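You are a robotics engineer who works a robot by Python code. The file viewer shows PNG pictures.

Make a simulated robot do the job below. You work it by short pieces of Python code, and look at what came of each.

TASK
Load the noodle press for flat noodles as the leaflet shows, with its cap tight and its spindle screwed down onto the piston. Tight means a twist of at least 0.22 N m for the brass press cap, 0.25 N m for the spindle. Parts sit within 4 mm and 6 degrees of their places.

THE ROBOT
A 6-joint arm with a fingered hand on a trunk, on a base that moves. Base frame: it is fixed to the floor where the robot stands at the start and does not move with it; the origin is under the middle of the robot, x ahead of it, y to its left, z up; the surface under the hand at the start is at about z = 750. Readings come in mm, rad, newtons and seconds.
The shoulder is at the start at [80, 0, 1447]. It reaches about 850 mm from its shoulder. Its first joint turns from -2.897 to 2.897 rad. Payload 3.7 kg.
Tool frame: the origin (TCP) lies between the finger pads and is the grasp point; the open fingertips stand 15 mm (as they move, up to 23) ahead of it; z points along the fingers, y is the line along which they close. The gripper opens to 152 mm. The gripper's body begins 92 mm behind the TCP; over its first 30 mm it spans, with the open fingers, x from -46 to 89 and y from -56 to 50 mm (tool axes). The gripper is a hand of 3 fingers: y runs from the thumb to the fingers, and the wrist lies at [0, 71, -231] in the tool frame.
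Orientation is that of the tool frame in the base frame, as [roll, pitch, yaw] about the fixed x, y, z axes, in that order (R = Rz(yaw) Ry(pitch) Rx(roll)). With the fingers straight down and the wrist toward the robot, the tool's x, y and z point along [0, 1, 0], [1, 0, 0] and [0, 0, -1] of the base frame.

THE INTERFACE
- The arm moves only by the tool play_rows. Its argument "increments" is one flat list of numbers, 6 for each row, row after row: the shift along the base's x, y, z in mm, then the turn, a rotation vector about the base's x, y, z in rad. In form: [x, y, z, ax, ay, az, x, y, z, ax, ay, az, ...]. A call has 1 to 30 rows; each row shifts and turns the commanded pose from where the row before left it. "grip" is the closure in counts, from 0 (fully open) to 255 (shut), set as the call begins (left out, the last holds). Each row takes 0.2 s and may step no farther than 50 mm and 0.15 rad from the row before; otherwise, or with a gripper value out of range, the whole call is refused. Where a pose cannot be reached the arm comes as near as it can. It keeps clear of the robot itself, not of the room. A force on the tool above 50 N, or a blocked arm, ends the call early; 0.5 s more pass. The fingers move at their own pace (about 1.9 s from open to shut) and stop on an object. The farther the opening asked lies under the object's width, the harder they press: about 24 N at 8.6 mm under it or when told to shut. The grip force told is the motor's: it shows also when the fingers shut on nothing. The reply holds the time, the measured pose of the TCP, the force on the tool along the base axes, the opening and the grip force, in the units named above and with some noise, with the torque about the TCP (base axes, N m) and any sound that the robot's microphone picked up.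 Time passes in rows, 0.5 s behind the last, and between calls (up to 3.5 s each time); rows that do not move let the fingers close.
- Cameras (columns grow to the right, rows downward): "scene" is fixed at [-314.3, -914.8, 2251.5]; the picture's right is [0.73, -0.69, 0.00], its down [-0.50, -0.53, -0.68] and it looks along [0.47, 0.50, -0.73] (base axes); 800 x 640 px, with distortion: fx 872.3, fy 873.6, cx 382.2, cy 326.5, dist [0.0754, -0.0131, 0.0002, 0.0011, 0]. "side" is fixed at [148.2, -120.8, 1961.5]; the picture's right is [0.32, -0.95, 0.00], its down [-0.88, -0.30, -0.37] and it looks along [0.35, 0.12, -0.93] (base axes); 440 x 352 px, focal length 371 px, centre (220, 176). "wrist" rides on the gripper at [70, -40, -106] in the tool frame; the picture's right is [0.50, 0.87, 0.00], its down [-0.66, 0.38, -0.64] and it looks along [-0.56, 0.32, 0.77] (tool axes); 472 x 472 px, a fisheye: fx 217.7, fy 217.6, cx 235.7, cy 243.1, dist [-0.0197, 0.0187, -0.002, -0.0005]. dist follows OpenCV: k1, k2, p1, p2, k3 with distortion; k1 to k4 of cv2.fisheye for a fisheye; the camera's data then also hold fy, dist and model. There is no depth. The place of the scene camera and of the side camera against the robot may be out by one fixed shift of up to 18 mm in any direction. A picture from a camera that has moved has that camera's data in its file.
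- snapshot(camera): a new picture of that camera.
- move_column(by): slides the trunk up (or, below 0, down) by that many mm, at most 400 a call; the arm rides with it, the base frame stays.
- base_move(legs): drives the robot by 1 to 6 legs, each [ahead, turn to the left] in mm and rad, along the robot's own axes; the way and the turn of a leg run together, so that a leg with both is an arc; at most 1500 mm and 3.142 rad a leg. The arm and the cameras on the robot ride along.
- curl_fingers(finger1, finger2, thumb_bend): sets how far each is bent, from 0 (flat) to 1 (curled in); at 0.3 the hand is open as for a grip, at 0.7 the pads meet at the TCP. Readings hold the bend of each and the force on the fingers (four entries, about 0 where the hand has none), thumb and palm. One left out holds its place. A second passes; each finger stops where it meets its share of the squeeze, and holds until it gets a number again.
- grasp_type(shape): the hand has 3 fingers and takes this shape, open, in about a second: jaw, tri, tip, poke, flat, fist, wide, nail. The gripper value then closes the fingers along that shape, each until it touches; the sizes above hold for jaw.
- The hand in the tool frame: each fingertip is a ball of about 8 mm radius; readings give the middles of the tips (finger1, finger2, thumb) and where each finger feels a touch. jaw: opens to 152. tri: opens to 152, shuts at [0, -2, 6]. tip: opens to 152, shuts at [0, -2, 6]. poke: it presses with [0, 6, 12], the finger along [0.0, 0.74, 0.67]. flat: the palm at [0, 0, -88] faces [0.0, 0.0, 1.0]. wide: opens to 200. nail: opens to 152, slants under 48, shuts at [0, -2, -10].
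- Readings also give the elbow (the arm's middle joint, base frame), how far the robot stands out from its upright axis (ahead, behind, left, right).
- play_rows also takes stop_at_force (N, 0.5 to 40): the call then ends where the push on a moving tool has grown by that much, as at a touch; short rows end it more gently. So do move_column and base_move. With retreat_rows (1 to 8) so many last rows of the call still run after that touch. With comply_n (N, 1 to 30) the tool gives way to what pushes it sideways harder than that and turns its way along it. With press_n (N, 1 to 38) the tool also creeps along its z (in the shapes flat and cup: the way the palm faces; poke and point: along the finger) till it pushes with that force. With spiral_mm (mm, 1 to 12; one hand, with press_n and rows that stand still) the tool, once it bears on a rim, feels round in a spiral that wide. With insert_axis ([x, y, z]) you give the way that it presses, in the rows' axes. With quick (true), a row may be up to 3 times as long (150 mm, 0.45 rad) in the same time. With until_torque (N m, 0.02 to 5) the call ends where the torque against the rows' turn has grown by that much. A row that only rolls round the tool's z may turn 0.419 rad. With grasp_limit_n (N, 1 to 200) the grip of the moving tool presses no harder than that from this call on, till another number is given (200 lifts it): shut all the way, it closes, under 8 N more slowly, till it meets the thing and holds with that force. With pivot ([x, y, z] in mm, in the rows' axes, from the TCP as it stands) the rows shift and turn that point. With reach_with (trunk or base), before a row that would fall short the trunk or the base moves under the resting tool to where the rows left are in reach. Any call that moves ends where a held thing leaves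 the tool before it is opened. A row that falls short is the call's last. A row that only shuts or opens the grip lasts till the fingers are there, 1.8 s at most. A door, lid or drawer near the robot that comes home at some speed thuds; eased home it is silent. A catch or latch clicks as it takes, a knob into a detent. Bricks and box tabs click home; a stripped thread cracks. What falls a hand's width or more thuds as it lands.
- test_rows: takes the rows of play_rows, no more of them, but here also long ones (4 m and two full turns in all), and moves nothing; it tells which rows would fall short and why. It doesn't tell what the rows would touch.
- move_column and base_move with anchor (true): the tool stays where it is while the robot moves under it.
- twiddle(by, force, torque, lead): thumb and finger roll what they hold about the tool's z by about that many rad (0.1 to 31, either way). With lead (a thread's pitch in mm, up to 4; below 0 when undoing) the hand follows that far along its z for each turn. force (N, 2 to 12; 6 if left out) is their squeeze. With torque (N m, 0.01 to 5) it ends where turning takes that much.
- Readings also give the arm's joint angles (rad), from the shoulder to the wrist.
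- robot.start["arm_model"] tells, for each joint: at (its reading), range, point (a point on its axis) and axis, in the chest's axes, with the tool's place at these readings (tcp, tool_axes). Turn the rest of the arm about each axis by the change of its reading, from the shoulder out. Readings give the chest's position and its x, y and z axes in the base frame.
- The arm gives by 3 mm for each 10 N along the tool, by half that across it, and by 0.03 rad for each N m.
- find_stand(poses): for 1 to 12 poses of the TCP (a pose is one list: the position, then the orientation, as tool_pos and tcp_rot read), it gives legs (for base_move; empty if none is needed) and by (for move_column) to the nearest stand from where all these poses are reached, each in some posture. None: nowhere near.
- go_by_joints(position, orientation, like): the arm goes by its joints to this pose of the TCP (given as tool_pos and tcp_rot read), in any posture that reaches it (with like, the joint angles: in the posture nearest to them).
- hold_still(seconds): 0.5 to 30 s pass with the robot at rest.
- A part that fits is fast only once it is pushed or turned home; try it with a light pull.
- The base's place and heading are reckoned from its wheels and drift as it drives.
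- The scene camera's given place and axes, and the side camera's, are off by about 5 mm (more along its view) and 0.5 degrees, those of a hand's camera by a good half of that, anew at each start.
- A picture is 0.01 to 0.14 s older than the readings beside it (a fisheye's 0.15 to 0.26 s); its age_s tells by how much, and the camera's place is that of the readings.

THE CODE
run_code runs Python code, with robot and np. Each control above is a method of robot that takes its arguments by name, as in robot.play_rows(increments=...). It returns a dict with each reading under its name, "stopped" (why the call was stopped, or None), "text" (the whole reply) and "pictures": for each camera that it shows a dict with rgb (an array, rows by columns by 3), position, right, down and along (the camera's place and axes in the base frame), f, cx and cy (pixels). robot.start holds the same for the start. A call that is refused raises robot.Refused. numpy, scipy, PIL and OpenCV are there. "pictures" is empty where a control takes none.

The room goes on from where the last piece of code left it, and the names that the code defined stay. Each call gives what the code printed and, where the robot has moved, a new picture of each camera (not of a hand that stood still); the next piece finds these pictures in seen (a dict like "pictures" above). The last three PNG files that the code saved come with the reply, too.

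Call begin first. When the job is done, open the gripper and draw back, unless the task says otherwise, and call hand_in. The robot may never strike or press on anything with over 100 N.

Request:
begin()

```text
The code runs in /workdir/runs/start0.
t: 0.0
tool_pos: [525.2, -106.7, 924.1]
tcp_rot: [3.14, 0.001, 1.571]
ft_force: [0.2, 0.0, 0.1]
ft_torque: [-0.01, -0.03, 0.03]
width: 152.0
finger_force: 0.0
shape: jaw
bend: [0.3, 0.3, 0.3]
finger forces: [0.0, 0.0, 0.1, 0.0, 0.0, 0.1]
fingertips: [[72.8, 41.9, 6.6], [-72.9, 42.2, 5.8], [0.3, -84.1, 6.4]]
joint angles: [0.206, 0.86, 0.0, 0.466, -0.145, -2.011, -0.222]
elbow: [354.5, -58.8, 1250.6]
trunk travel left (down, up): [-807.0, 33.0]
robot x, y, heading: [-0.6, 2.0, 0.002]
stands out: [652.0, 268.0, 304.0, 304.0]
chest position: [-0.4, -0.0, 1445.6]
chest axes: [[1.0, 0.0, 0.0], [0.0, 1.0, 0.0], [0.0, 0.0, 1.0]]
at 0 s; pictures: scene, wrist, side
```

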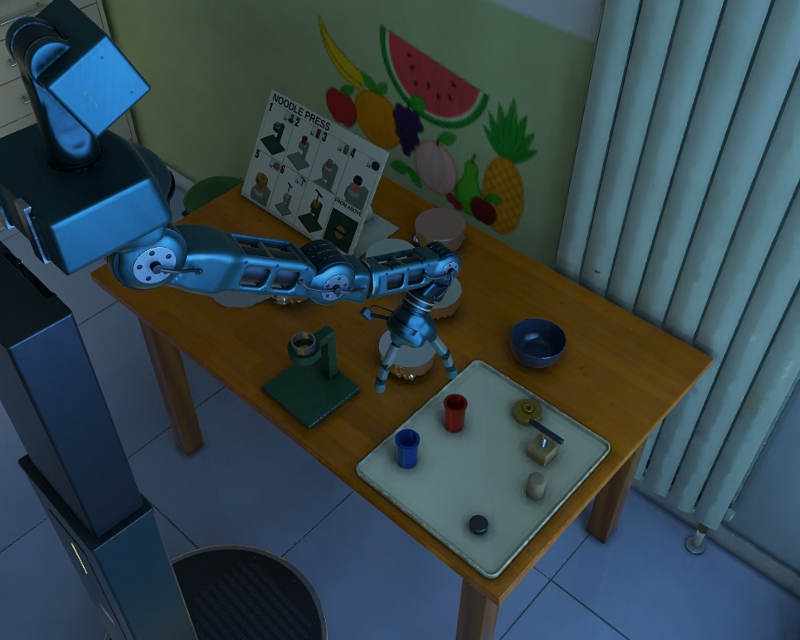

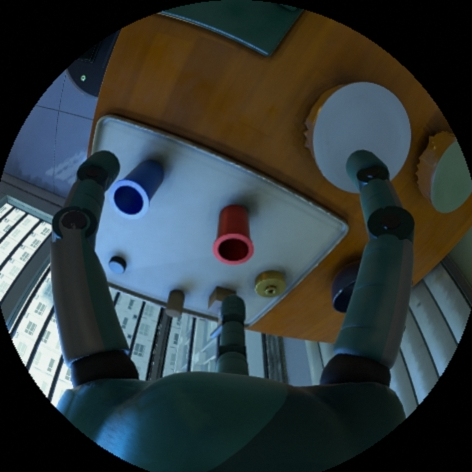

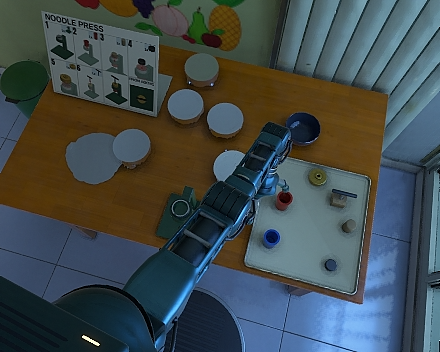

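```python
from PIL import Image
import numpy as np, cv2
S=robot.start
print(S.keys())
print(S['arm_model'])
for k,p in S['pictures'].items():
    print(k,{a:b for a,b in p.items() if a!='rgb'})
def crop(p,box,s,name):
    im=Image.fromarray(p['rgb'] if isinstance(p,dict) else p).crop(box)
    im=im.resize((int(im.width*s),int(im.height*s)),Image.LANCZOS); im.save(name); return im
P=S['pictures']
crop(P['scene'],(230,80,400,270),6,'a.png')
crop(P['side'],(30,0,180,130),7,'b.png')
crop(P['scene'],(250,310,630,590),3,'c.png')
```

```text
dict_keys(['stopped', 'text', 't', 'tool_pos', 'tcp_rot', 'ft_force', 'ft_torque', 'width', 'finger_force', 'shape', 'bend', 'finger forces', 'fingertips', 'joint angles', 'elbow', 'trunk travel left (down, up)', 'robot x, y, heading', 'stands out', 'chest position', 'chest axes', 'pictures', 'arm_model'])
{'at': [0.20577, 0.8608, 0.0, 0.46583, -0.14556, -2.0101, -0.22078], 'range': [[-2.86234, 2.86234], [-1.15192, 2.16421], [0.0, 0.0], [0.03491, 2.56563], [-2.86234, 2.86234], [-2.00713, 0.95993], [-3.00197, 3.00197]], 'point': [[79.9, 0.1, 98.3], [79.9, 0.1, 0.1], [155.9, -15.8, -66.7], [355.7, -57.5, -195.8], [426.9, -72.4, -250.1], [596.0, -107.6, -293.1], [551.0, -107.6, -346.8]], 'axis': [[0.0, 0.0, -1.0], [-0.2043, -0.9789, 0.0], [0.0, 0.0, 0.0], [-0.2043, -0.9789, 0.0], [0.9499, -0.1982, -0.2418], [-0.1678, -0.9757, 0.1408], [-0.6427, 0.0, -0.7661]], 'slides': [False, False, False, False, False, False, False], 'tcp': [525.3, -107.6, -523.7], 'tool_axes': [[0.0, 1.0, 0.0], [1.0, 0.0, 0.0001], [0.0001, 0.0, -1.0]]}
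scene {'position': array([-314.3, -914.8, 2251.5]), 'right': array([ 0.7256, -0.6881,  0.    ]), 'down': array([-0.5025, -0.5299, -0.6831]), 'along': array([ 0.4701,  0.4957, -0.7303]), 'f': 872.3, 'cx': 382.2, 'cy': 326.5, 'fy': 873.6, 'dist': array([ 0.0754, -0.0131,  0.0002,  0.0011,  0.    ]), 'model': 'radial', 'age_s': 0.123}
wrist {'position': array([ 485.2,  -38.7, 1028.5]), 'right': array([ 0.8661,  0.4999, -0.0014]), 'down': array([ 0.3836, -0.6628,  0.6431]), 'along': array([ 0.3206, -0.5574, -0.7658]), 'f': 217.7, 'cx': 235.7, 'cy': 243.1, 'fy': 217.6, 'dist': array([-0.0197,  0.0187, -0.002 , -0.0005]), 'model': 'fisheye', 'age_s': 0.198}
side {'position': array([ 148.2, -120.8, 1961.5]), 'right': array([ 0.3222, -0.9467,  0.    ]), 'down': array([-0.8807, -0.2997, -0.3669]), 'along': array([ 0.3473,  0.1182, -0.9303]), 'f': 371.3, 'cx': 220.0, 'cy': 176.0, 'age_s': 0.115}
at 0 s; pictures: a.png, b.png, c.png
```

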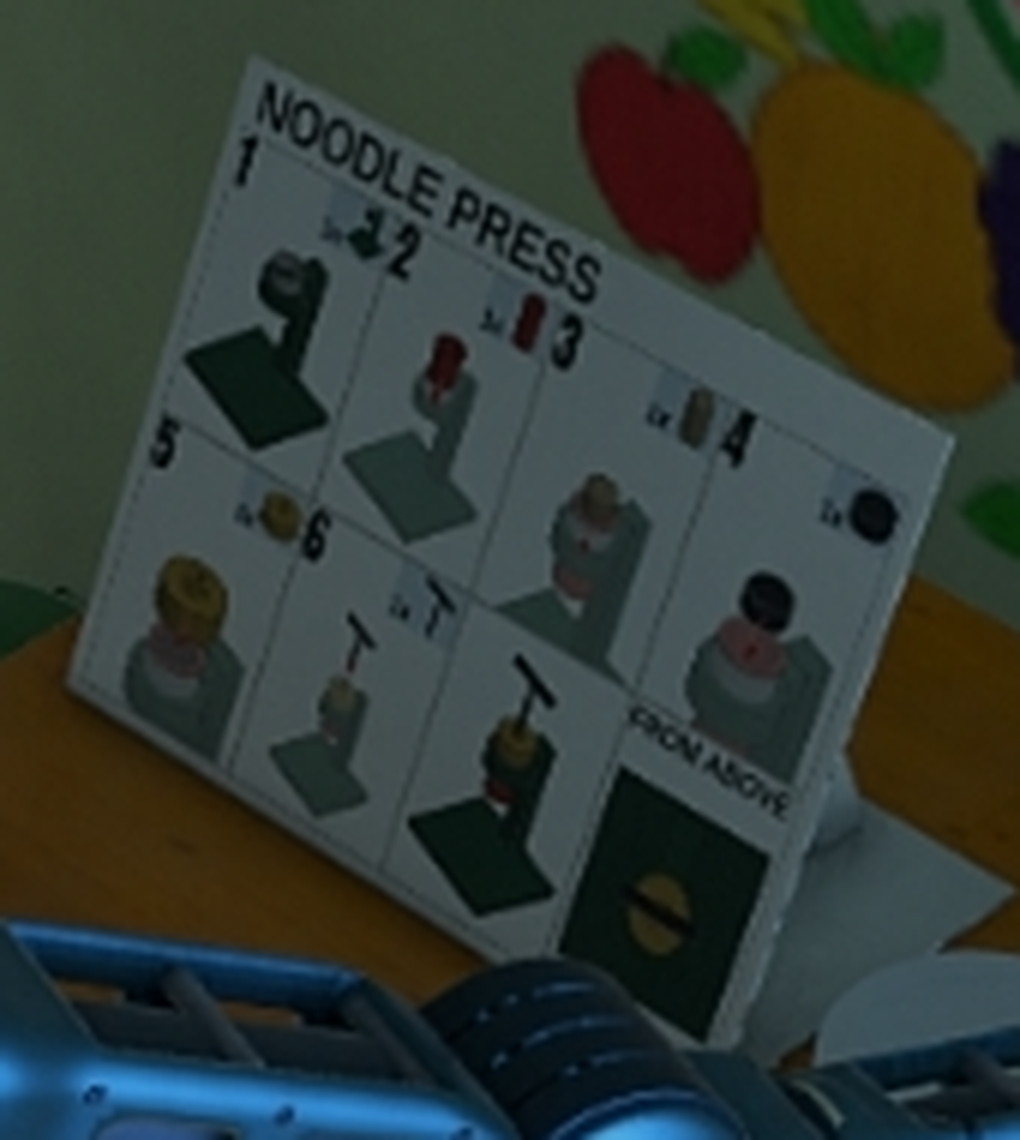

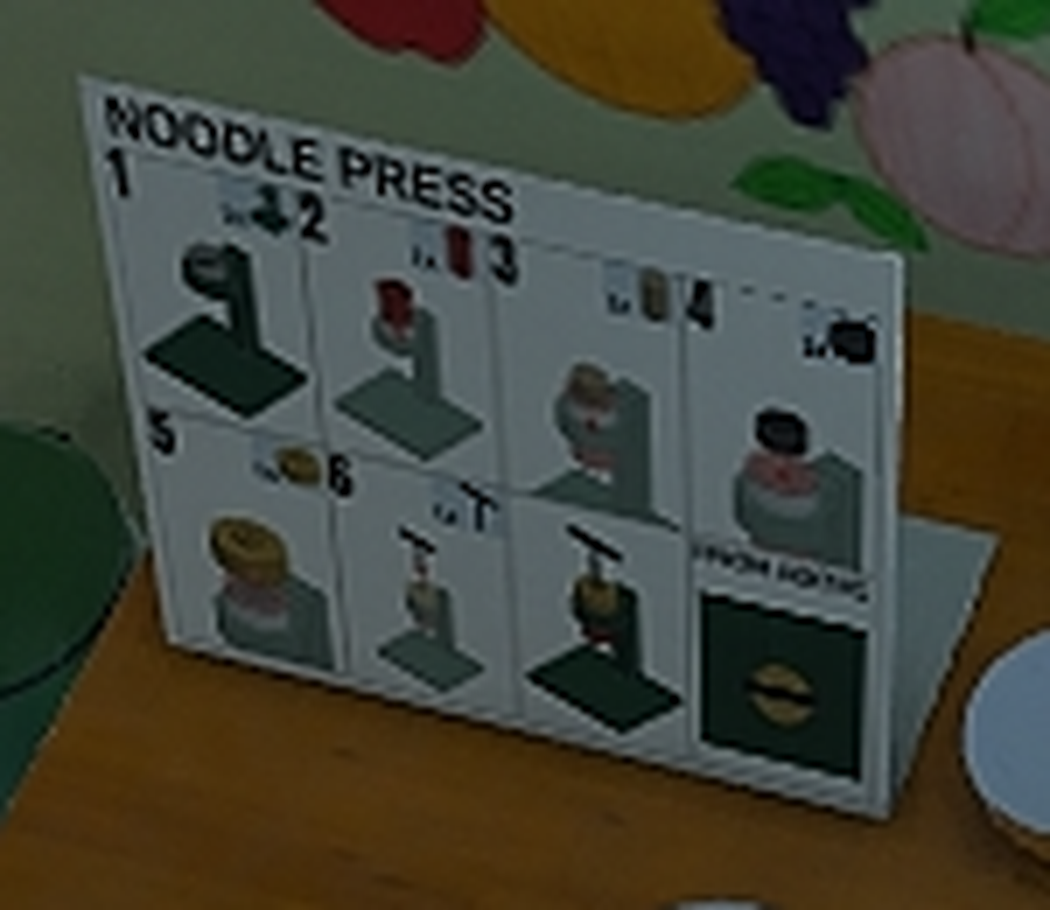

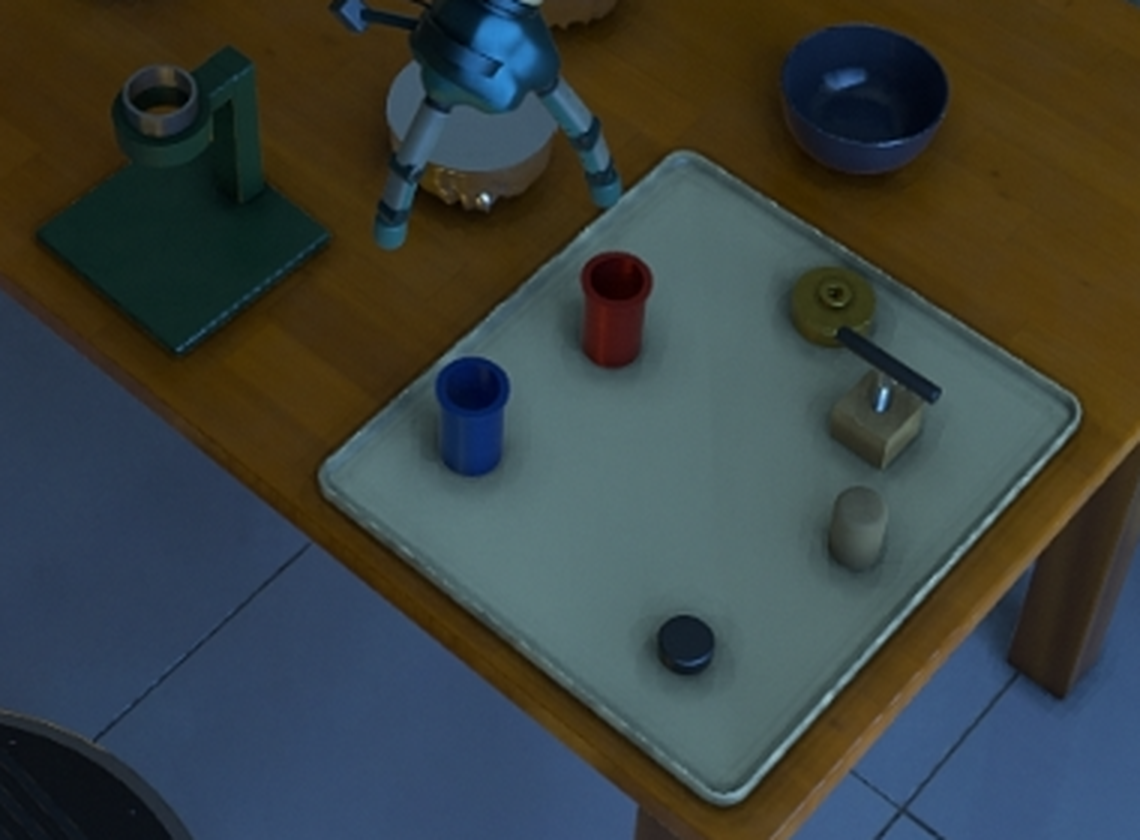

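```python
from scipy.spatial.transform import Rotation as Rot
from scipy.optimize import least_squares
np.set_printoptions(precision=1,suppress=True,linewidth=160)
def Kof(p): return np.array([[p['f'],0,p['cx']],[0,p.get('fy',p['f']),p['cy']],[0,0,1.]])
def Rc(p): return np.array([p['right'],p['down'],p['along']],float)
def ray(p,uv):
    uv=np.array(uv,float).reshape(-1,1,2)
    if p.get('model')=='fisheye':
        x=(uv[:,0,0]-p['cx'])/p['f']; y=(uv[:,0,1]-p['cy'])/p['fy']
        td=np.hypot(x,y); th=td.copy(); k=p['dist']
        for _ in range(20):
            th=td/(1+k[0]*th**2+k[1]*th**4+k[2]*th**6+k[3]*th**8)
        s=np.sin(th)/np.maximum(td,1e-9)
        d=np.stack([x*s,y*s,np.cos(th)],1)
    else:
        n=cv2.undistortPoints(uv,Kof(p),np.array(p.get('dist',np.zeros(5)),float)).reshape(-1,2)
        d=np.c_[n,np.ones(len(n))]
    d=d@Rc(p); d/=np.linalg.norm(d,axis=1)[:,None]
    return d[0] if len(d)==1 else d
def proj(p,X):
    X=np.array(X,float).reshape(-1,3); c=(X-p['position'])@Rc(p).T
    if p.get('model')=='fisheye':
        r=np.hypot(c[:,0],c[:,1]); th=np.arctan2(r,c[:,2]); k=p['dist']
        td=th*(1+k[0]*th**2+k[1]*th**4+k[2]*th**6+k[3]*th**8)
        uv=np.stack([p['cx']+p['f']*td*c[:,0]/np.maximum(r,1e-9),p['cy']+p['fy']*td*c[:,1]/np.maximum(r,1e-9)],1)
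    else:
        uv=cv2.projectPoints(c,np.zeros(3),np.zeros(3),Kof(p),np.array(p.get('dist',np.zeros(5)),float))[0].reshape(-1,2)
    return uv[0] if len(uv)==1 else uv
def onz(p,uv,z):
    d=ray(p,uv); o=p['position']
    return o+d*((z-o[2])/d[...,2])[...,None]
def tri(obs):
    A=np.zeros((3,3));b=np.zeros(3)
    for p,uv in obs:
        d=ray(p,uv);M=np.eye(3)-np.outer(d,d);A+=M;b+=M@p['position']
    X=np.linalg.solve(A,b)
    return X,[np.round(proj(p,X)-uv,1) for p,uv in obs]
P0=P
sc,sd,wr=P['scene'],P['side'],P['wrist']
for n,a,b,c in [('red',(455.5,402),(285,198),(233.5,249)),('blue',(407.3,437.7),(272,237),(130,199)),('cap',(528.3,407.7),(318,176),(271,288)),('piston',(478.5,523),(331,265),(117,266)),('dough',(536.5,479),(350,225),(174,311)),('ring',(303.5,341),(180,208),None),('T',(546,432),(345,193),None)]:
    print(n,tri([(sc,a),(sd,b)]), tri([(sc,a),(sd,b),(wr,c)]) if c else '')
for n,a,b in [('leafTL',(272,90),(42,11)),('leafTR',(389,153),(159,37)),('leafBL',(241,194),(54,92))]:
    print(n,tri([(sc,a),(sd,b)]))
for uv in [(263,388),(310,427),(359,389),(712,357),(500,600),(92,274)]: print(uv,onz(sc,uv,750))
crop(P['side'],(140,140,380,310),5,'b.png')
crop(P['wrist'],(70,100,370,360),4,'c.png')
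```

```text
red (array([ 573.1, -199.9,  813.4]), [array([-0.4,  0.2]), array([ 0.2, -0.2])]) (array([ 573. , -200.8,  817.1]), [array([-0. , -0.7]), array([ 0.6, -0.5]), array([-1.4, -1.9])])
blue (array([ 436.5, -195.1,  812.8]), [array([-0.5,  0.2]), array([ 0.2, -0.2])]) (array([ 433.6, -195.8,  818. ]), [array([-1.2, -0.3]), array([0.4, 0.4]), array([1.5, 0.8])])
cap (array([ 707.7, -291.3,  760.4]), [array([-0.5,  0.3]), array([ 0.2, -0.3])]) (array([ 706.6, -291.7,  766.6]), [array([-0.3, -1.1]), array([ 0.7, -0.6]), array([-1.5, -1.5])])
piston (array([ 425.9, -402.6,  752.9]), [array([-0.8,  0.3]), array([ 0.4, -0.4])]) (array([ 422.7, -403.1,  760.7]), [array([-1.4, -0.6]), array([1. , 0.3]), array([ 0.7, -0.3])])
dough (array([ 564.4, -426. ,  785.1]), [array([-1.3,  0.7]), array([ 0.6, -0.7])]) (array([ 561.3, -426.8,  795.1]), [array([-1.3, -1. ]), array([ 1.6, -0.5]), array([-0.5, -1.6])])
ring (array([413.7,  95.8, 886.9]), [array([-0.6,  0.1]), array([ 0.3, -0.3])]) 
T (array([ 649.4, -379.3,  817. ]), [array([ 0.3, -0.2]), array([-0.2,  0.2])]) 
leafTL (array([910.2, 804.8, 954.9]), [array([ 1.3, -0.7]), array([-0.7,  0.9])])
leafTR (array([916.4, 356.2, 981.7]), [array([ 0.8, -0.6]), array([-0.4,  0.7])])
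leafBL (array([749.3, 788.7, 696.5]), [array([-0.1,  0. ]), array([ 0., -0.])])
(263, 388) [333.4 150.8 750. ]
(310, 427) [339.9  -1.9 750. ]
(359, 389) [485.2   2.7 750. ]
(712, 357) [1127.6 -476.1  750. ]
(500, 600) [ 341.  -533.6  750. ]
(92, 274) [252.8 728.4 750. ]
at 0 s; pictures: b.png, c.png
```

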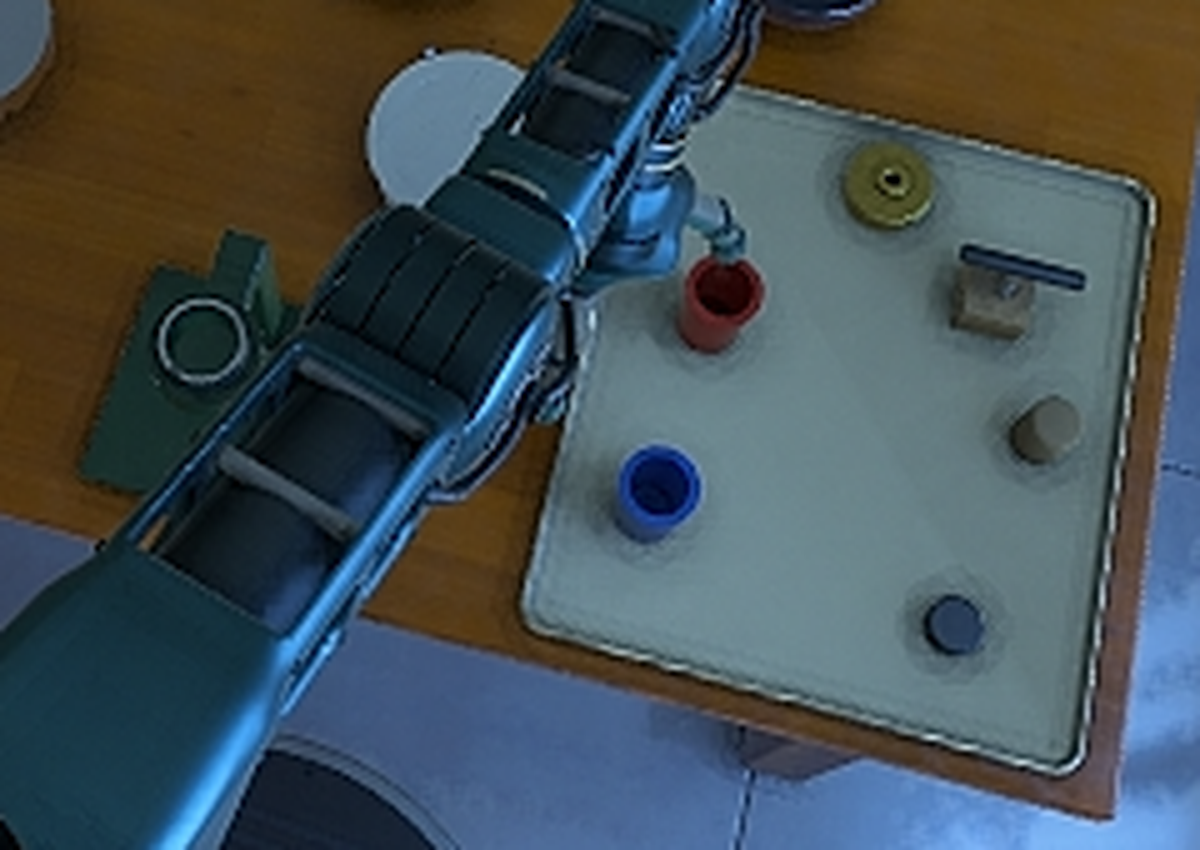

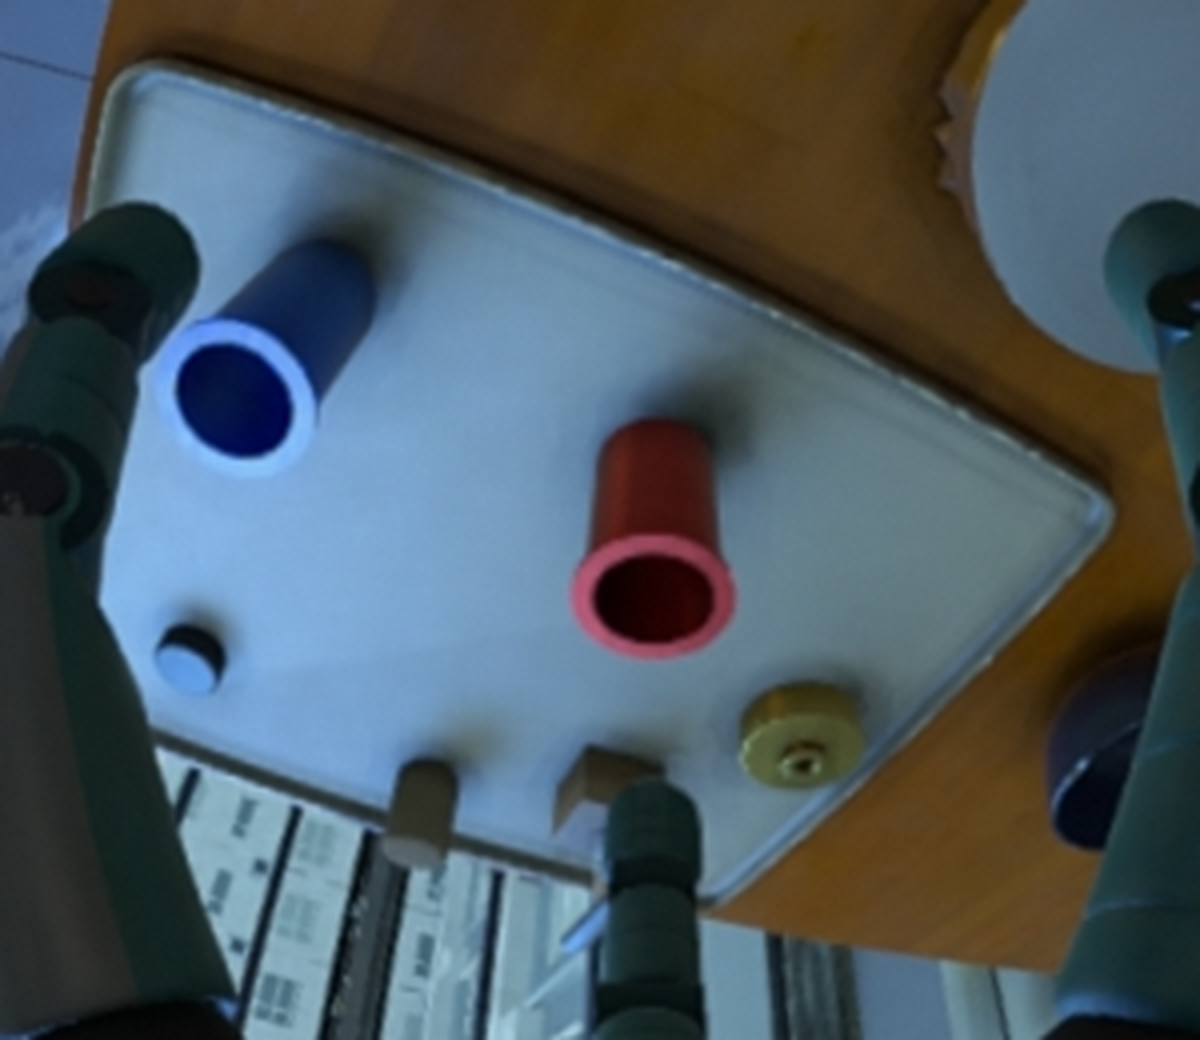

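```python
AM=S['arm_model']
q0=np.array(AM['at']);PT=np.array(AM['point']);AX=np.array(AM['axis']);RG=np.array(AM['range'])
T0=np.array(AM['tcp']);R0=np.array(AM['tool_axes']).T
IDX=[0,1,3,4,5,6]
def fk(q,chest=np.array([0,0,1447.])):
    R=np.eye(3);t=np.zeros(3);pts=[]
    for i in range(7):
        pts.append(R@PT[i]+t+chest)
        if i==2: continue
        a=AX[i]/np.linalg.norm(AX[i])
        Ri=Rot.from_rotvec(a*(q[i]-q0[i])).as_matrix()
        t=R@(PT[i]-Ri@PT[i])+t; R=R@Ri
    return R@T0+t+chest,R@R0,np.array(pts)
def Rdown(yaw): return Rot.from_euler('xyz',[np.pi,0,yaw]).as_matrix()
def ik(pos,R,qi,chest=np.array([0,0,1447.])):
    def f(x):
        q=np.zeros(7);q[IDX]=x
        p,Rr,_=fk(q,chest)
        return np.r_[p-pos,200*Rot.from_matrix(Rr@R.T).as_rotvec()]
    x0=np.clip(np.array(qi)[IDX],RG[IDX,0]+1e-4,RG[IDX,1]-1e-4)
    r=least_squares(f,x0,bounds=(RG[IDX,0],RG[IDX,1]),max_nfev=60)
    q=np.zeros(7);q[IDX]=r.x
    return q,np.linalg.norm(r.fun)
print(fk(q0))
import time;t=time.time()
for name,pos in [('red',(573,-200,800)),('ring',(414,96,900)),('cap',(707,-291,765)),('piston',(423,-403,760))]:
  for h in [1447,1300,1150]:
    out=[]
    for sgn in (1,-1):
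      q=q0.copy()
      for d in np.arange(0,200,20):
        y=np.pi/2+sgn*np.radians(d)
        q,e=ik(np.array(pos),Rdown(y),q,np.array([0,0,h]))
        if e<1: out.append(int(round(np.degrees(y))))
    print(name,h,sorted(set(out)))
print(time.time()-t)
```

```text
(array([ 525.3, -107.6,  923.3]), array([[ 0.,  1.,  0.],
       [ 1.,  0.,  0.],
       [ 0.,  0., -1.]]), array([[  79.9,    0.1, 1545.3],
       [  79.9,    0.1, 1447.1],
       [ 155.9,  -15.8, 1380.3],
       [ 355.7,  -57.5, 1251.2],
       [ 426.9,  -72.4, 1196.9],
       [ 596. , -107.6, 1153.9],
       [ 551. , -107.6, 1100.2]]))
red 1447 []
red 1300 []
red 1150 []
ring 1447 [-50, -30, -10, 10, 30, 190, 210, 230, 250, 270]
ring 1300 []
ring 1150 []
cap 1447 []
cap 1300 []
cap 1150 []
piston 1447 []
piston 1300 []
piston 1150 [130, 150, 170, 190, 210]
12.698427438735962
at 0 s; pictures: none, as the robot has not moved
```

```python
AXn=np.array([a/np.linalg.norm(a) if np.linalg.norm(a)>0 else a for a in AX])
def rod(a,t):
    K=np.array([[0,-a[2],a[1]],[a[2],0,-a[0]],[-a[1],a[0],0]]);return np.eye(3)+np.sin(t)*K+(1-np.cos(t))*K@K
def fk2(q,chest,hd=0.):
    R=rod([0,0,1],hd);t=np.array(chest,float);pts=np.zeros((7,3));ax=np.zeros((7,3))
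    for i in range(7):
        pts[i]=R@PT[i]+t;ax[i]=R@AXn[i]
        if i==2: continue
        Ri=rod(AXn[i],q[i]-q0[i]); t=R@(PT[i]-Ri@PT[i])+t; R=R@Ri
    return R@T0+t,R@R0,pts,ax
def ik2(pos,R,qi,chest,hd=0.,n=40):
    q=np.array(qi,float)
    for it in range(n):
        p,Rr,pts,ax=fk2(q,chest,hd)
        e=np.r_[pos-p,200*cv2.Rodrigues(R@Rr.T)[0].ravel()]
        if np.linalg.norm(e)<0.1: break
        J=np.vstack([np.cross(ax[IDX],p-pts[IDX]).T,200*ax[IDX].T])
        dq=np.linalg.solve(J.T@J+100*np.eye(6),J.T@e)
        dq*=min(1,0.4/np.abs(dq).max())
        q[IDX]=np.clip(q[IDX]+dq,RG[IDX,0],RG[IDX,1])
    return q,np.linalg.norm(e),pts
def seed(pos,yaw,chest,hd=0):
    az=np.arctan2(pos[1]-chest[1]-80*np.sin(hd),pos[0]-chest[0]-80*np.cos(hd))
    rel=(yaw-np.pi/2-az+np.pi)%(2*np.pi)-np.pi
    return np.array([-(az-hd),1.2,0,1.1,0,-1.5,np.clip(-rel,-2.9,2.9)])
def survey(pos,chest,hd=0):
    out=[];ez=[]
    for y in range(-80,280,20):
        q,e,pts=ik2(np.array(pos,float),Rdown(np.radians(y)),seed(pos,np.radians(y),chest,hd),chest,hd)
        if e<1: out.append(y);ez.append(pts[3,2])
    return out,(int(min(ez)) if ez else None)
for chest in [(100,0,1447),(100,0,1350),(150,0,1350),(200,0,1400)]:
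  print(chest)
  for name,pos in [('red',(573,-200,810)),('ring',(414,96,900)),('ringhi',(414,96,1030)),('cap',(707,-291,765)),('piston',(423,-403,760)),('dough',(562,-426,790)),('T',(650,-380,820))]:
    print('  ',name,survey(pos,chest))
for z in (200,300,400):
    print(z,[onz(sc,uv,z) for uv in [(175,562),(235,545),(295,570),(327,635)]],[onz(sd,uv,z) for uv in [(205,290),(232,312),(243,345)]])
print([onz(sd,uv,750) for uv in [(0,204),(150,245),(362,303),(388,95)]])
```

```text
(100, 0, 1447)
   red ([-80, -60, -40, 160, 180, 200, 220, 260], 1127)
   ring ([-80, -60, -40, -20, 0, 20, 200, 220, 240, 260], 1103)
   ringhi ([-80, -60, -40, -20, 240, 260], 1103)
   cap ([], None)
   piston ([200, 220], 1188)
   dough ([], None)
   T ([], None)
(100, 0, 1350)
   red ([-80, -60, -40, -20, 0, 20, 120, 140, 160, 180, 200, 220, 260], 1025)
   ring ([-80, -60, -40, -20, 0, 240, 260], 1006)
   ringhi ([], None)
   cap ([], None)
   piston ([-80, -60, 120, 140, 160, 180, 200, 220, 240, 260], 1037)
   dough ([200, 240], 1135)
   T ([], None)
(150, 0, 1350)
   red ([-80, -60, -40, -20, 140, 160, 180, 200, 220, 260], 1013)
   ring ([-80, -40, -20, 0, 240, 260], 1010)
   ringhi ([], None)
   cap ([220, 260], 1138)
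   piston ([-80, -60, -40, 100, 120, 140, 160, 180, 200, 220, 240, 260], 1026)
   dough ([-80, 160, 180, 200, 240, 260], 1084)
   T ([-80, 180, 200, 220, 240, 260], 1102)
(200, 0, 1400)
   red ([-80, -60, -40, -20, 0, 120, 140, 160, 180, 200, 220, 260], 1057)
   ring ([-80, -60, -40, -20, 0, 20, 240, 260], 1070)
   ringhi ([], None)
   cap ([220, 240, 260], 1142)
   piston ([-80, -60, 100, 120, 140, 160, 180, 220, 240, 260], 1075)
   dough ([160, 180, 200, 220, 240, 260], 1117)
   T ([-80, 180, 200, 240, 260], 1129)
200 [array([ 56.4, 245.4, 200. ]), array([195.1, 178. , 200. ]), array([263.1,  16.4, 200. ]), array([ 212.1, -166.5,  200. ])] [array([256.1, -12. , 200. ]), array([ 206.3, -157.5,  200. ]), array([  94.3, -244.2,  200. ])]
300 [array([ 38.3, 188.9, 300. ]), array([170.3, 124.8, 300. ]), array([234.9, -29. , 300. ]), array([ 186.4, -203. ,  300. ])] [array([250. , -18.2, 300. ]), array([ 203. , -155.4,  300. ]), array([  97.3, -237.2,  300. ])]
400 [array([ 20.2, 132.3, 400. ]), array([145.4,  71.5, 400. ]), array([206.8, -74.4, 400. ]), array([ 160.8, -239.5,  400. ])] [array([243.8, -24.3, 400. ]), array([ 199.7, -153.3,  400. ]), array([ 100.4, -230.2,  400. ])]
[array([262. , 709.5, 750. ]), array([297.3, 171.6, 750. ]), array([ 342.5, -518.2,  750. ]), array([1124.5, -469.6,  750. ])]
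at 0 s; pictures: none, as the robot has not moved
```

```python
LAST=S
def upd(r):
    global LAST
    if 'tool_pos' in r: LAST=r
    return r
def pose(r=None):
    r=r or LAST
    return np.array(r['tool_pos'],float),Rot.from_euler('xyz',r['tcp_rot']).as_matrix()
def brief(r):
    print('t',r['t'],'pos',r['tool_pos'],'rot',r['tcp_rot'],'F',r['ft_force'],'T',r['ft_torque'],'w',r['width'],'ff',r['finger_force'],'stop',r['stopped'])
def mkrows(p0,R0_,p1,R1,step=30,astep=0.12):
    dp=np.array(p1,float)-p0; rv=Rot.from_matrix(R1@R0_.T).as_rotvec()
    n=int(max(1,np.ceil(np.linalg.norm(dp)/step),np.ceil(np.linalg.norm(rv)/astep)))
    return [list(np.r_[dp/n,rv/n])]*n
def flat(rows): return [float(x) for r in rows for x in r]
def simrows(rows,verbose=True):
    p,R=pose();q=np.array(LAST['joint angles'],float);ch=np.array(LAST['chest position']);hd=LAST['robot x, y, heading'][2]
    worst=0;ez=1e9;qs=[]
    for r in rows:
        p=p+r[:3];R=Rot.from_rotvec(r[3:]).as_matrix()@R
        q,e,pts=ik2(p,R,q,ch,hd);worst=max(worst,e);ez=min(ez,pts[3,2]);qs.append(q)
    if verbose: print('sim: worst err %.1f, min elbow z %.0f, q end'%(worst,ez),np.round(q,2).tolist())
    return worst
def path(wps,step=30,astep=0.12):
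    p,R=pose();rows=[]
    for p1,R1 in wps:
        if R1 is None: R1=R
        rows+=mkrows(p,R,p1,R1,step,astep);p=np.array(p1,float);R=R1
    return rows
def play(rows,**kw):
    for i in range(0,len(rows),30):
        r=upd(robot.play_rows(increments=flat(rows[i:i+30]),**kw))
        if r['stopped']: break
    brief(r);return r
def test(rows):
    simrows(rows)
    if len(rows)<=30: print(robot.test_rows(increments=flat(rows))['text'])
def aimR(az,tilt):
    return rod([0,0,1],az)@rod([0,1,0],-tilt)@Rdown(np.pi/2)
for z in (700,800,900,1000): print(z,[onz(sc,uv,z) for uv in [(20,460),(100,545),(157,505)]])
rows=path([((600,-50,1080),aimR(0,0.6)),((630,400,1090),aimR(0.55,0.95))],step=35)
print(len(rows));test(rows)
```

```text
700 [array([-134.1,  384.7,  700. ]), array([-118.3,   94.4,  700. ]), array([ 11. ,  93.5, 700. ])]
800 [array([-145.7,  300.9,  800. ]), array([-130.9,   29.3,  800. ]), array([-10. ,  28.5, 800. ])]
900 [array([-157.4,  217.2,  900. ]), array([-143.5,  -35.7,  900. ]), array([-30.9, -36.5, 900. ])]
1000 [array([-169. ,  133.4, 1000. ]), array([-156.2, -100.7, 1000. ]), array([ -51.9, -101.5, 1000. ])]
19
sim: worst err 115.5, min elbow z 1175, q end [-0.65, 0.82, 0.0, 1.04, -0.02, -1.62, 0.1]
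would fall short: row 1, 2, 3, 4, 5, 6, 7, 8, 9, 10, 11, 12, 13 (row 1: joint 5 at its end (1 is at the shoulder); short by 30.0 mm and 0.105 rad; another posture of the arm reaches the last pose; with reach_with the robot looks for a place from which the rows are in reach)
fingertips at the last pose, as now bent (base frame): [[617.0, 477.0, 1120.0], [693.0, 352.0, 1120.0], [593.0, 376.0, 1018.0]]
at 0 s; pictures: scene, wrist, side
```

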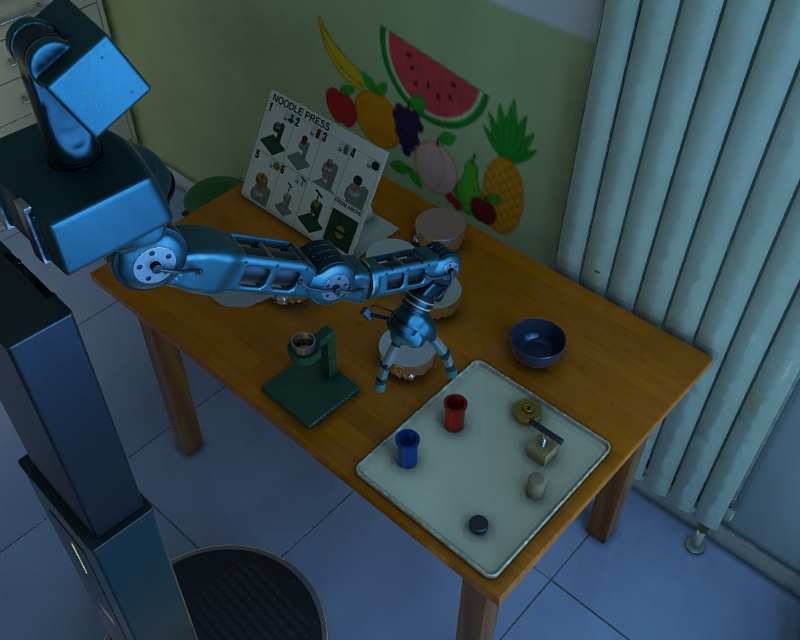

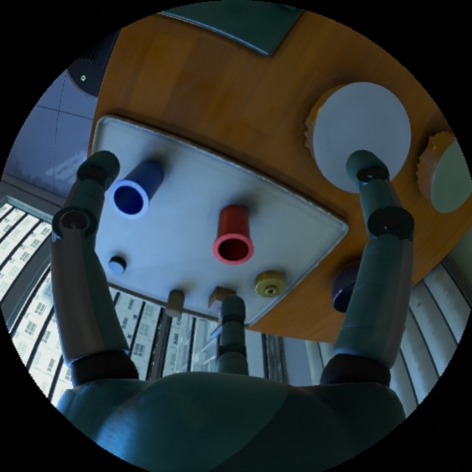

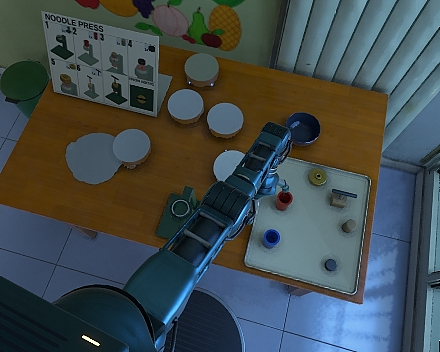

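```python
def state():
    return np.array(LAST['joint angles'],float),np.array(LAST['chest position'],float),LAST['robot x, y, heading'][2]
def jrows(qs,step=35,astep=0.12):
    q,ch,hd=state();rows=[];zs=[]
    for q1 in qs:
        n=1
        while True:
            F=[fk2(q+(q1-q)*k/n,ch,hd) for k in range(n+1)]
            rr=[np.r_[F[k+1][0]-F[k][0],Rot.from_matrix(F[k+1][1]@F[k][1].T).as_rotvec()] for k in range(n)]
            if max(np.linalg.norm(r[:3]) for r in rr)<=step and max(np.linalg.norm(r[3:]) for r in rr)<=astep: break
            n+=1
        rows+=[list(r) for r in rr];zs+=[f[0] for f in F];q=q1
    zs=np.array(zs);print('tcp path min',zs.min(0),'max',zs.max(0))
    return rows
q,ch,hd=state()
qa,e,_=ik2(np.array([640,-80,1060.]),aimR(-0.15,0.7),q,ch,hd);print(np.round(qa,2).tolist(),e)
qb,e,_=ik2(np.array([670,440,1060.]),aimR(0.62,0.95),qa,ch,hd);print(np.round(qb,2).tolist(),e)
rows=jrows([qa,qb]);print(len(rows));test(rows)
```

```text
[0.14, 0.61, 0.0, 1.46, 0.0, -2.01, 0.01] 20.312883730650835
[-0.64, 1.04, 0.0, 0.47, -0.01, -1.26, 0.03] 14.949599229779766
tcp path min [ 524.6 -106.3  921.6] max [ 726.3  430.6 1067. ]
24
sim: worst err 5.1, min elbow z 1188, q end [-0.64, 1.04, 0.0, 0.5, -0.01, -1.27, 0.03]
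every row is in reach
fingertips at the last pose, as now bent (base frame): [[640.0, 506.0, 1097.0], [724.0, 387.0, 1097.0], [623.0, 404.0, 994.0]]
at 0 s; pictures: scene, wrist, side
```

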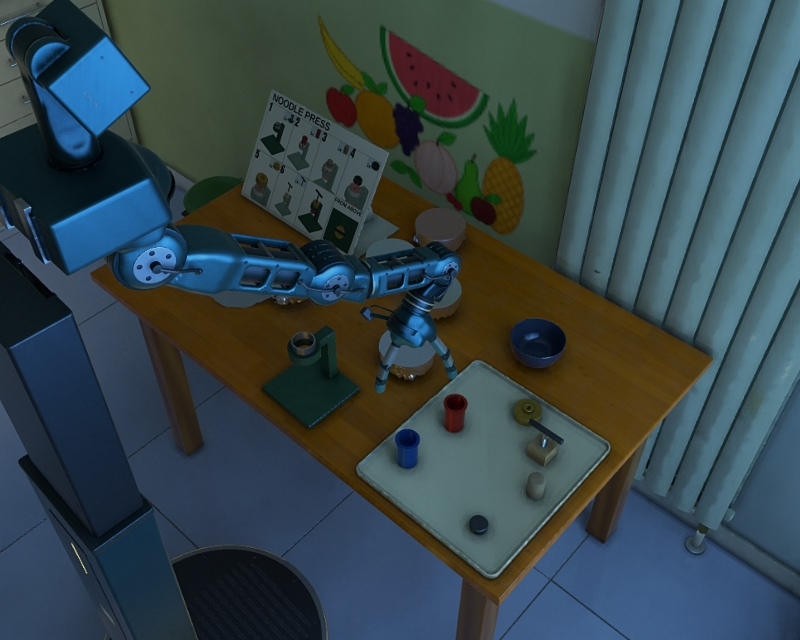

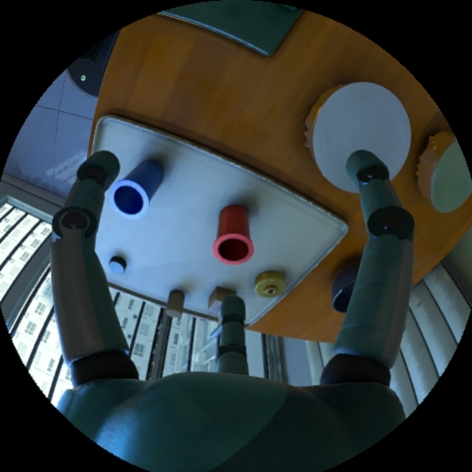

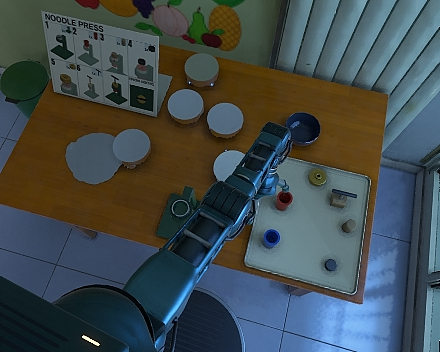

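```python
r=play(rows);print(r['text'])
def avg(cam,n=4):
    ps=[robot.snapshot(camera=cam)['pictures'][cam] for _ in range(n)]
    p=dict(ps[-1]);p['rgb']=np.mean([x['rgb'] for x in ps],0).round().astype(np.uint8)
    for k in ('position','right','down','along'): p[k]=np.mean([x[k] for x in ps],0)
    return p
def rect(p,target,up=(0,0,1),fov=60,size=1000,name=None,gamma=1.0):
    a=np.array(target,float)-p['position'];a/=np.linalg.norm(a)
    rr=np.cross(a,up);rr/=np.linalg.norm(rr);d=np.cross(a,rr)
    f=size/2/np.tan(np.radians(fov)/2)
    u,v=np.meshgrid(np.arange(size)-size/2,np.arange(size)-size/2)
    D=a+u[...,None]/f*rr+v[...,None]/f*d
    uv=proj(p,p['position']+100*D.reshape(-1,3)).reshape(size,size,2).astype(np.float32)
    im=cv2.remap(p['rgb'],uv[...,0],uv[...,1],cv2.INTER_CUBIC)
    im=(255*(im/255.)**gamma).astype(np.uint8)
    if name: Image.fromarray(im).save(name)
    return dict(rgb=im,position=p['position'],right=rr,down=d,along=a,f=f,cx=size/2,cy=size/2)
w=avg('wrist')
_=rect(w,(850,560,850),fov=85,size=1300,name='a.png',gamma=0.7)
```

```text
t 5.5 pos [658.2, 428.8, 1066.2] rot [2.181, -0.006, 2.191] F [-0.1, -0.2, 0.3] T [-0.01, -0.02, 0.06] w 152.0 ff 0.0 stop None
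t: 5.5
tool_pos: [658.2, 428.8, 1066.2]
tcp_rot: [2.181, -0.006, 2.191]
ft_force: [-0.1, -0.2, 0.3]
ft_torque: [-0.01, -0.02, 0.06]
width: 152.0
finger_force: 0.0
shape: jaw
bend: [0.3, 0.3, 0.3]
finger forces: [0.0, 0.0, 0.1, 0.1, 0.0, 0.0]
fingertips: [[72.8, 41.9, 6.6], [-72.9, 42.2, 5.8], [0.3, -84.1, 6.4]]
joint angles: [-0.641, 1.04, 0.0, 0.483, -0.002, -1.265, 0.024]
elbow: [329.8, 187.3, 1302.2]
joints allow a turn about the tool's z of: [2.793, -2.967]
trunk travel left (down, up): [-807.0, 33.0]
robot x, y, heading: [-0.6, 2.0, 0.002]
stands out: [738.0, 268.0, 517.0, 304.0]
chest position: [-0.0, -0.2, 1445.6]
chest axes: [[1.0, 0.0, -0.0004], [0.0, 1.0, 0.0002], [0.0004, -0.0002, 1.0]]
at 5 s; pictures: scene, wrist, side, a.png
```

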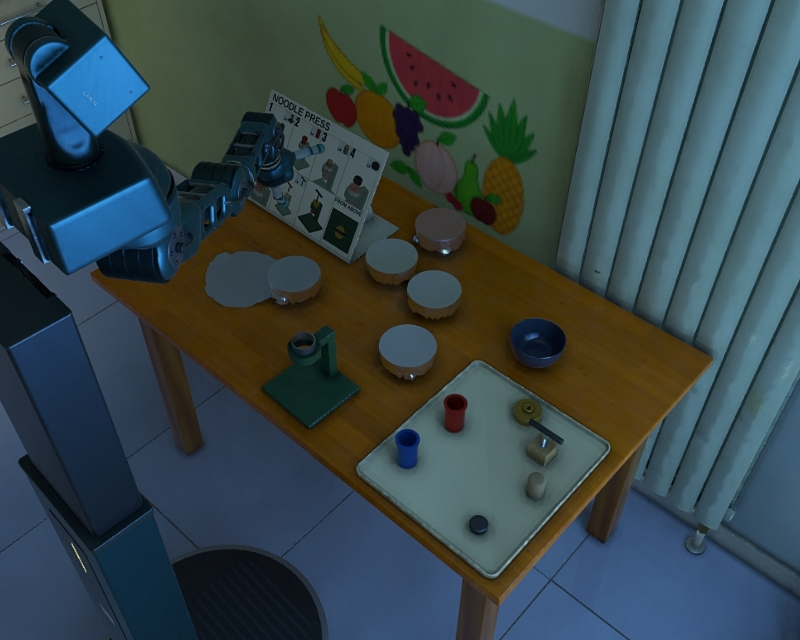

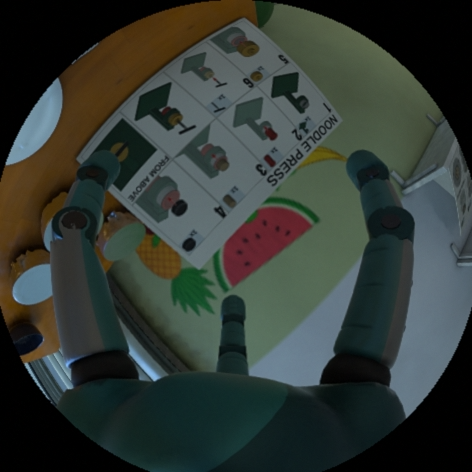

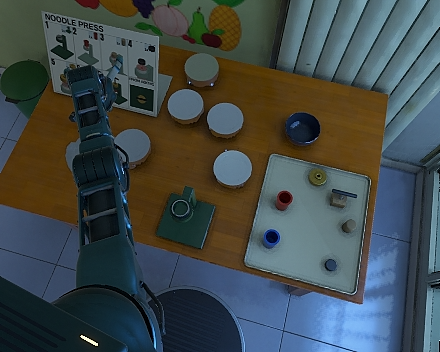

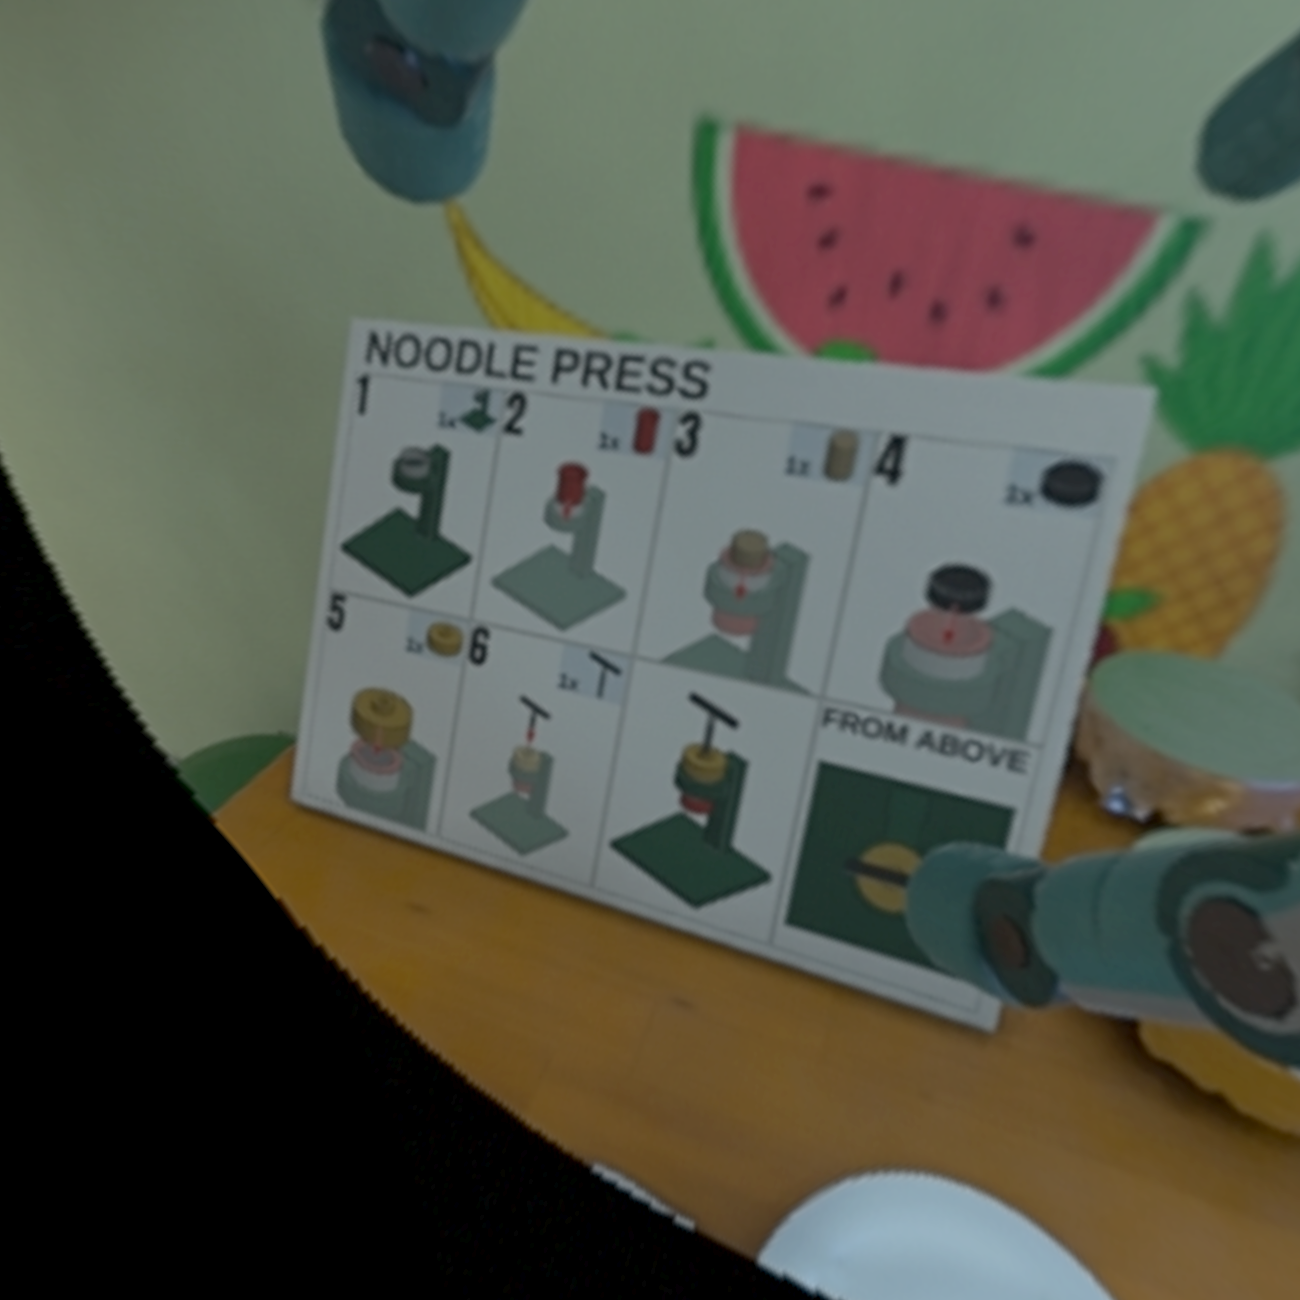

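```python
REFsc=avg('scene',6);REFsd=avg('side',6)
crop(REFsc,(250,310,380,440),8,'a.png')
def survey2(pos,chest,hd=0):
    # yaws relative to the inward posture, in steps of 15 deg
    az=np.arctan2(pos[1]-chest[1]-80*np.sin(hd),pos[0]-chest[0]-80*np.cos(hd));out=[];ez=[]
    for rel in range(0,181,15):
        y=az+np.pi/2+np.radians(rel)
        q,e,pts=ik2(np.array(pos,float),Rdown(y),seed(pos,y,chest,hd),chest,hd,n=25)
        if e<0.5 and q[3]>0.65 and q[5]>-1.97: out.append(rel);ez.append(pts[3,2])
    return (out[0],out[-1],int(min(ez))) if out else None
for d in (250,300,350,400,450,500,550):
    print('d',d)
    for drop in (380,430,480,530,580,630,680):
        print('   drop',drop,survey2((80+d,0,1447-drop),(0,0,1447)),end='')
    print()
```

```text
d 250
   drop 380 None   drop 430 (120, 165, 1103)   drop 480 (105, 165, 1103)   drop 530 (105, 165, 1104)   drop 580 (90, 165, 1103)   drop 630 (60, 165, 1103)   drop 680 (0, 165, 1103)
d 300
   drop 380 (150, 165, 1107)   drop 430 (120, 165, 1104)   drop 480 (105, 165, 1103)   drop 530 (90, 165, 1103)   drop 580 (75, 165, 1104)   drop 630 (60, 165, 1103)   drop 680 (0, 165, 1103)
d 350
   drop 380 (135, 165, 1116)   drop 430 (120, 165, 1108)   drop 480 (105, 165, 1105)   drop 530 (90, 165, 1104)   drop 580 (75, 165, 1104)   drop 630 (30, 165, 1104)   drop 680 (75, 165, 1106)
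d 400
   drop 380 (120, 165, 1129)   drop 430 (105, 165, 1119)   drop 480 (90, 165, 1113)   drop 530 (75, 165, 1111)   drop 580 (60, 165, 1110)   drop 630 (60, 165, 1112)   drop 680 (105, 165, 1118)
d 450
   drop 380 (120, 165, 1146)   drop 430 (105, 165, 1135)   drop 480 (90, 165, 1128)   drop 530 (60, 165, 1125)   drop 580 (75, 165, 1125)   drop 630 (105, 165, 1130)   drop 680 (165, 165, 1145)
d 500
   drop 380 (105, 165, 1169)   drop 430 (90, 165, 1157)   drop 480 (60, 165, 1150)   drop 530 (90, 165, 1147)   drop 580 (120, 165, 1151)   drop 630 (150, 165, 1165)   drop 680 None
d 550
   drop 380 (75, 165, 1199)   drop 430 (90, 165, 1187)   drop 480 (105, 165, 1182)   drop 530 (135, 165, 1184)   drop 580 None   drop 630 None   drop 680 None
at 5 s; pictures: a.png
```

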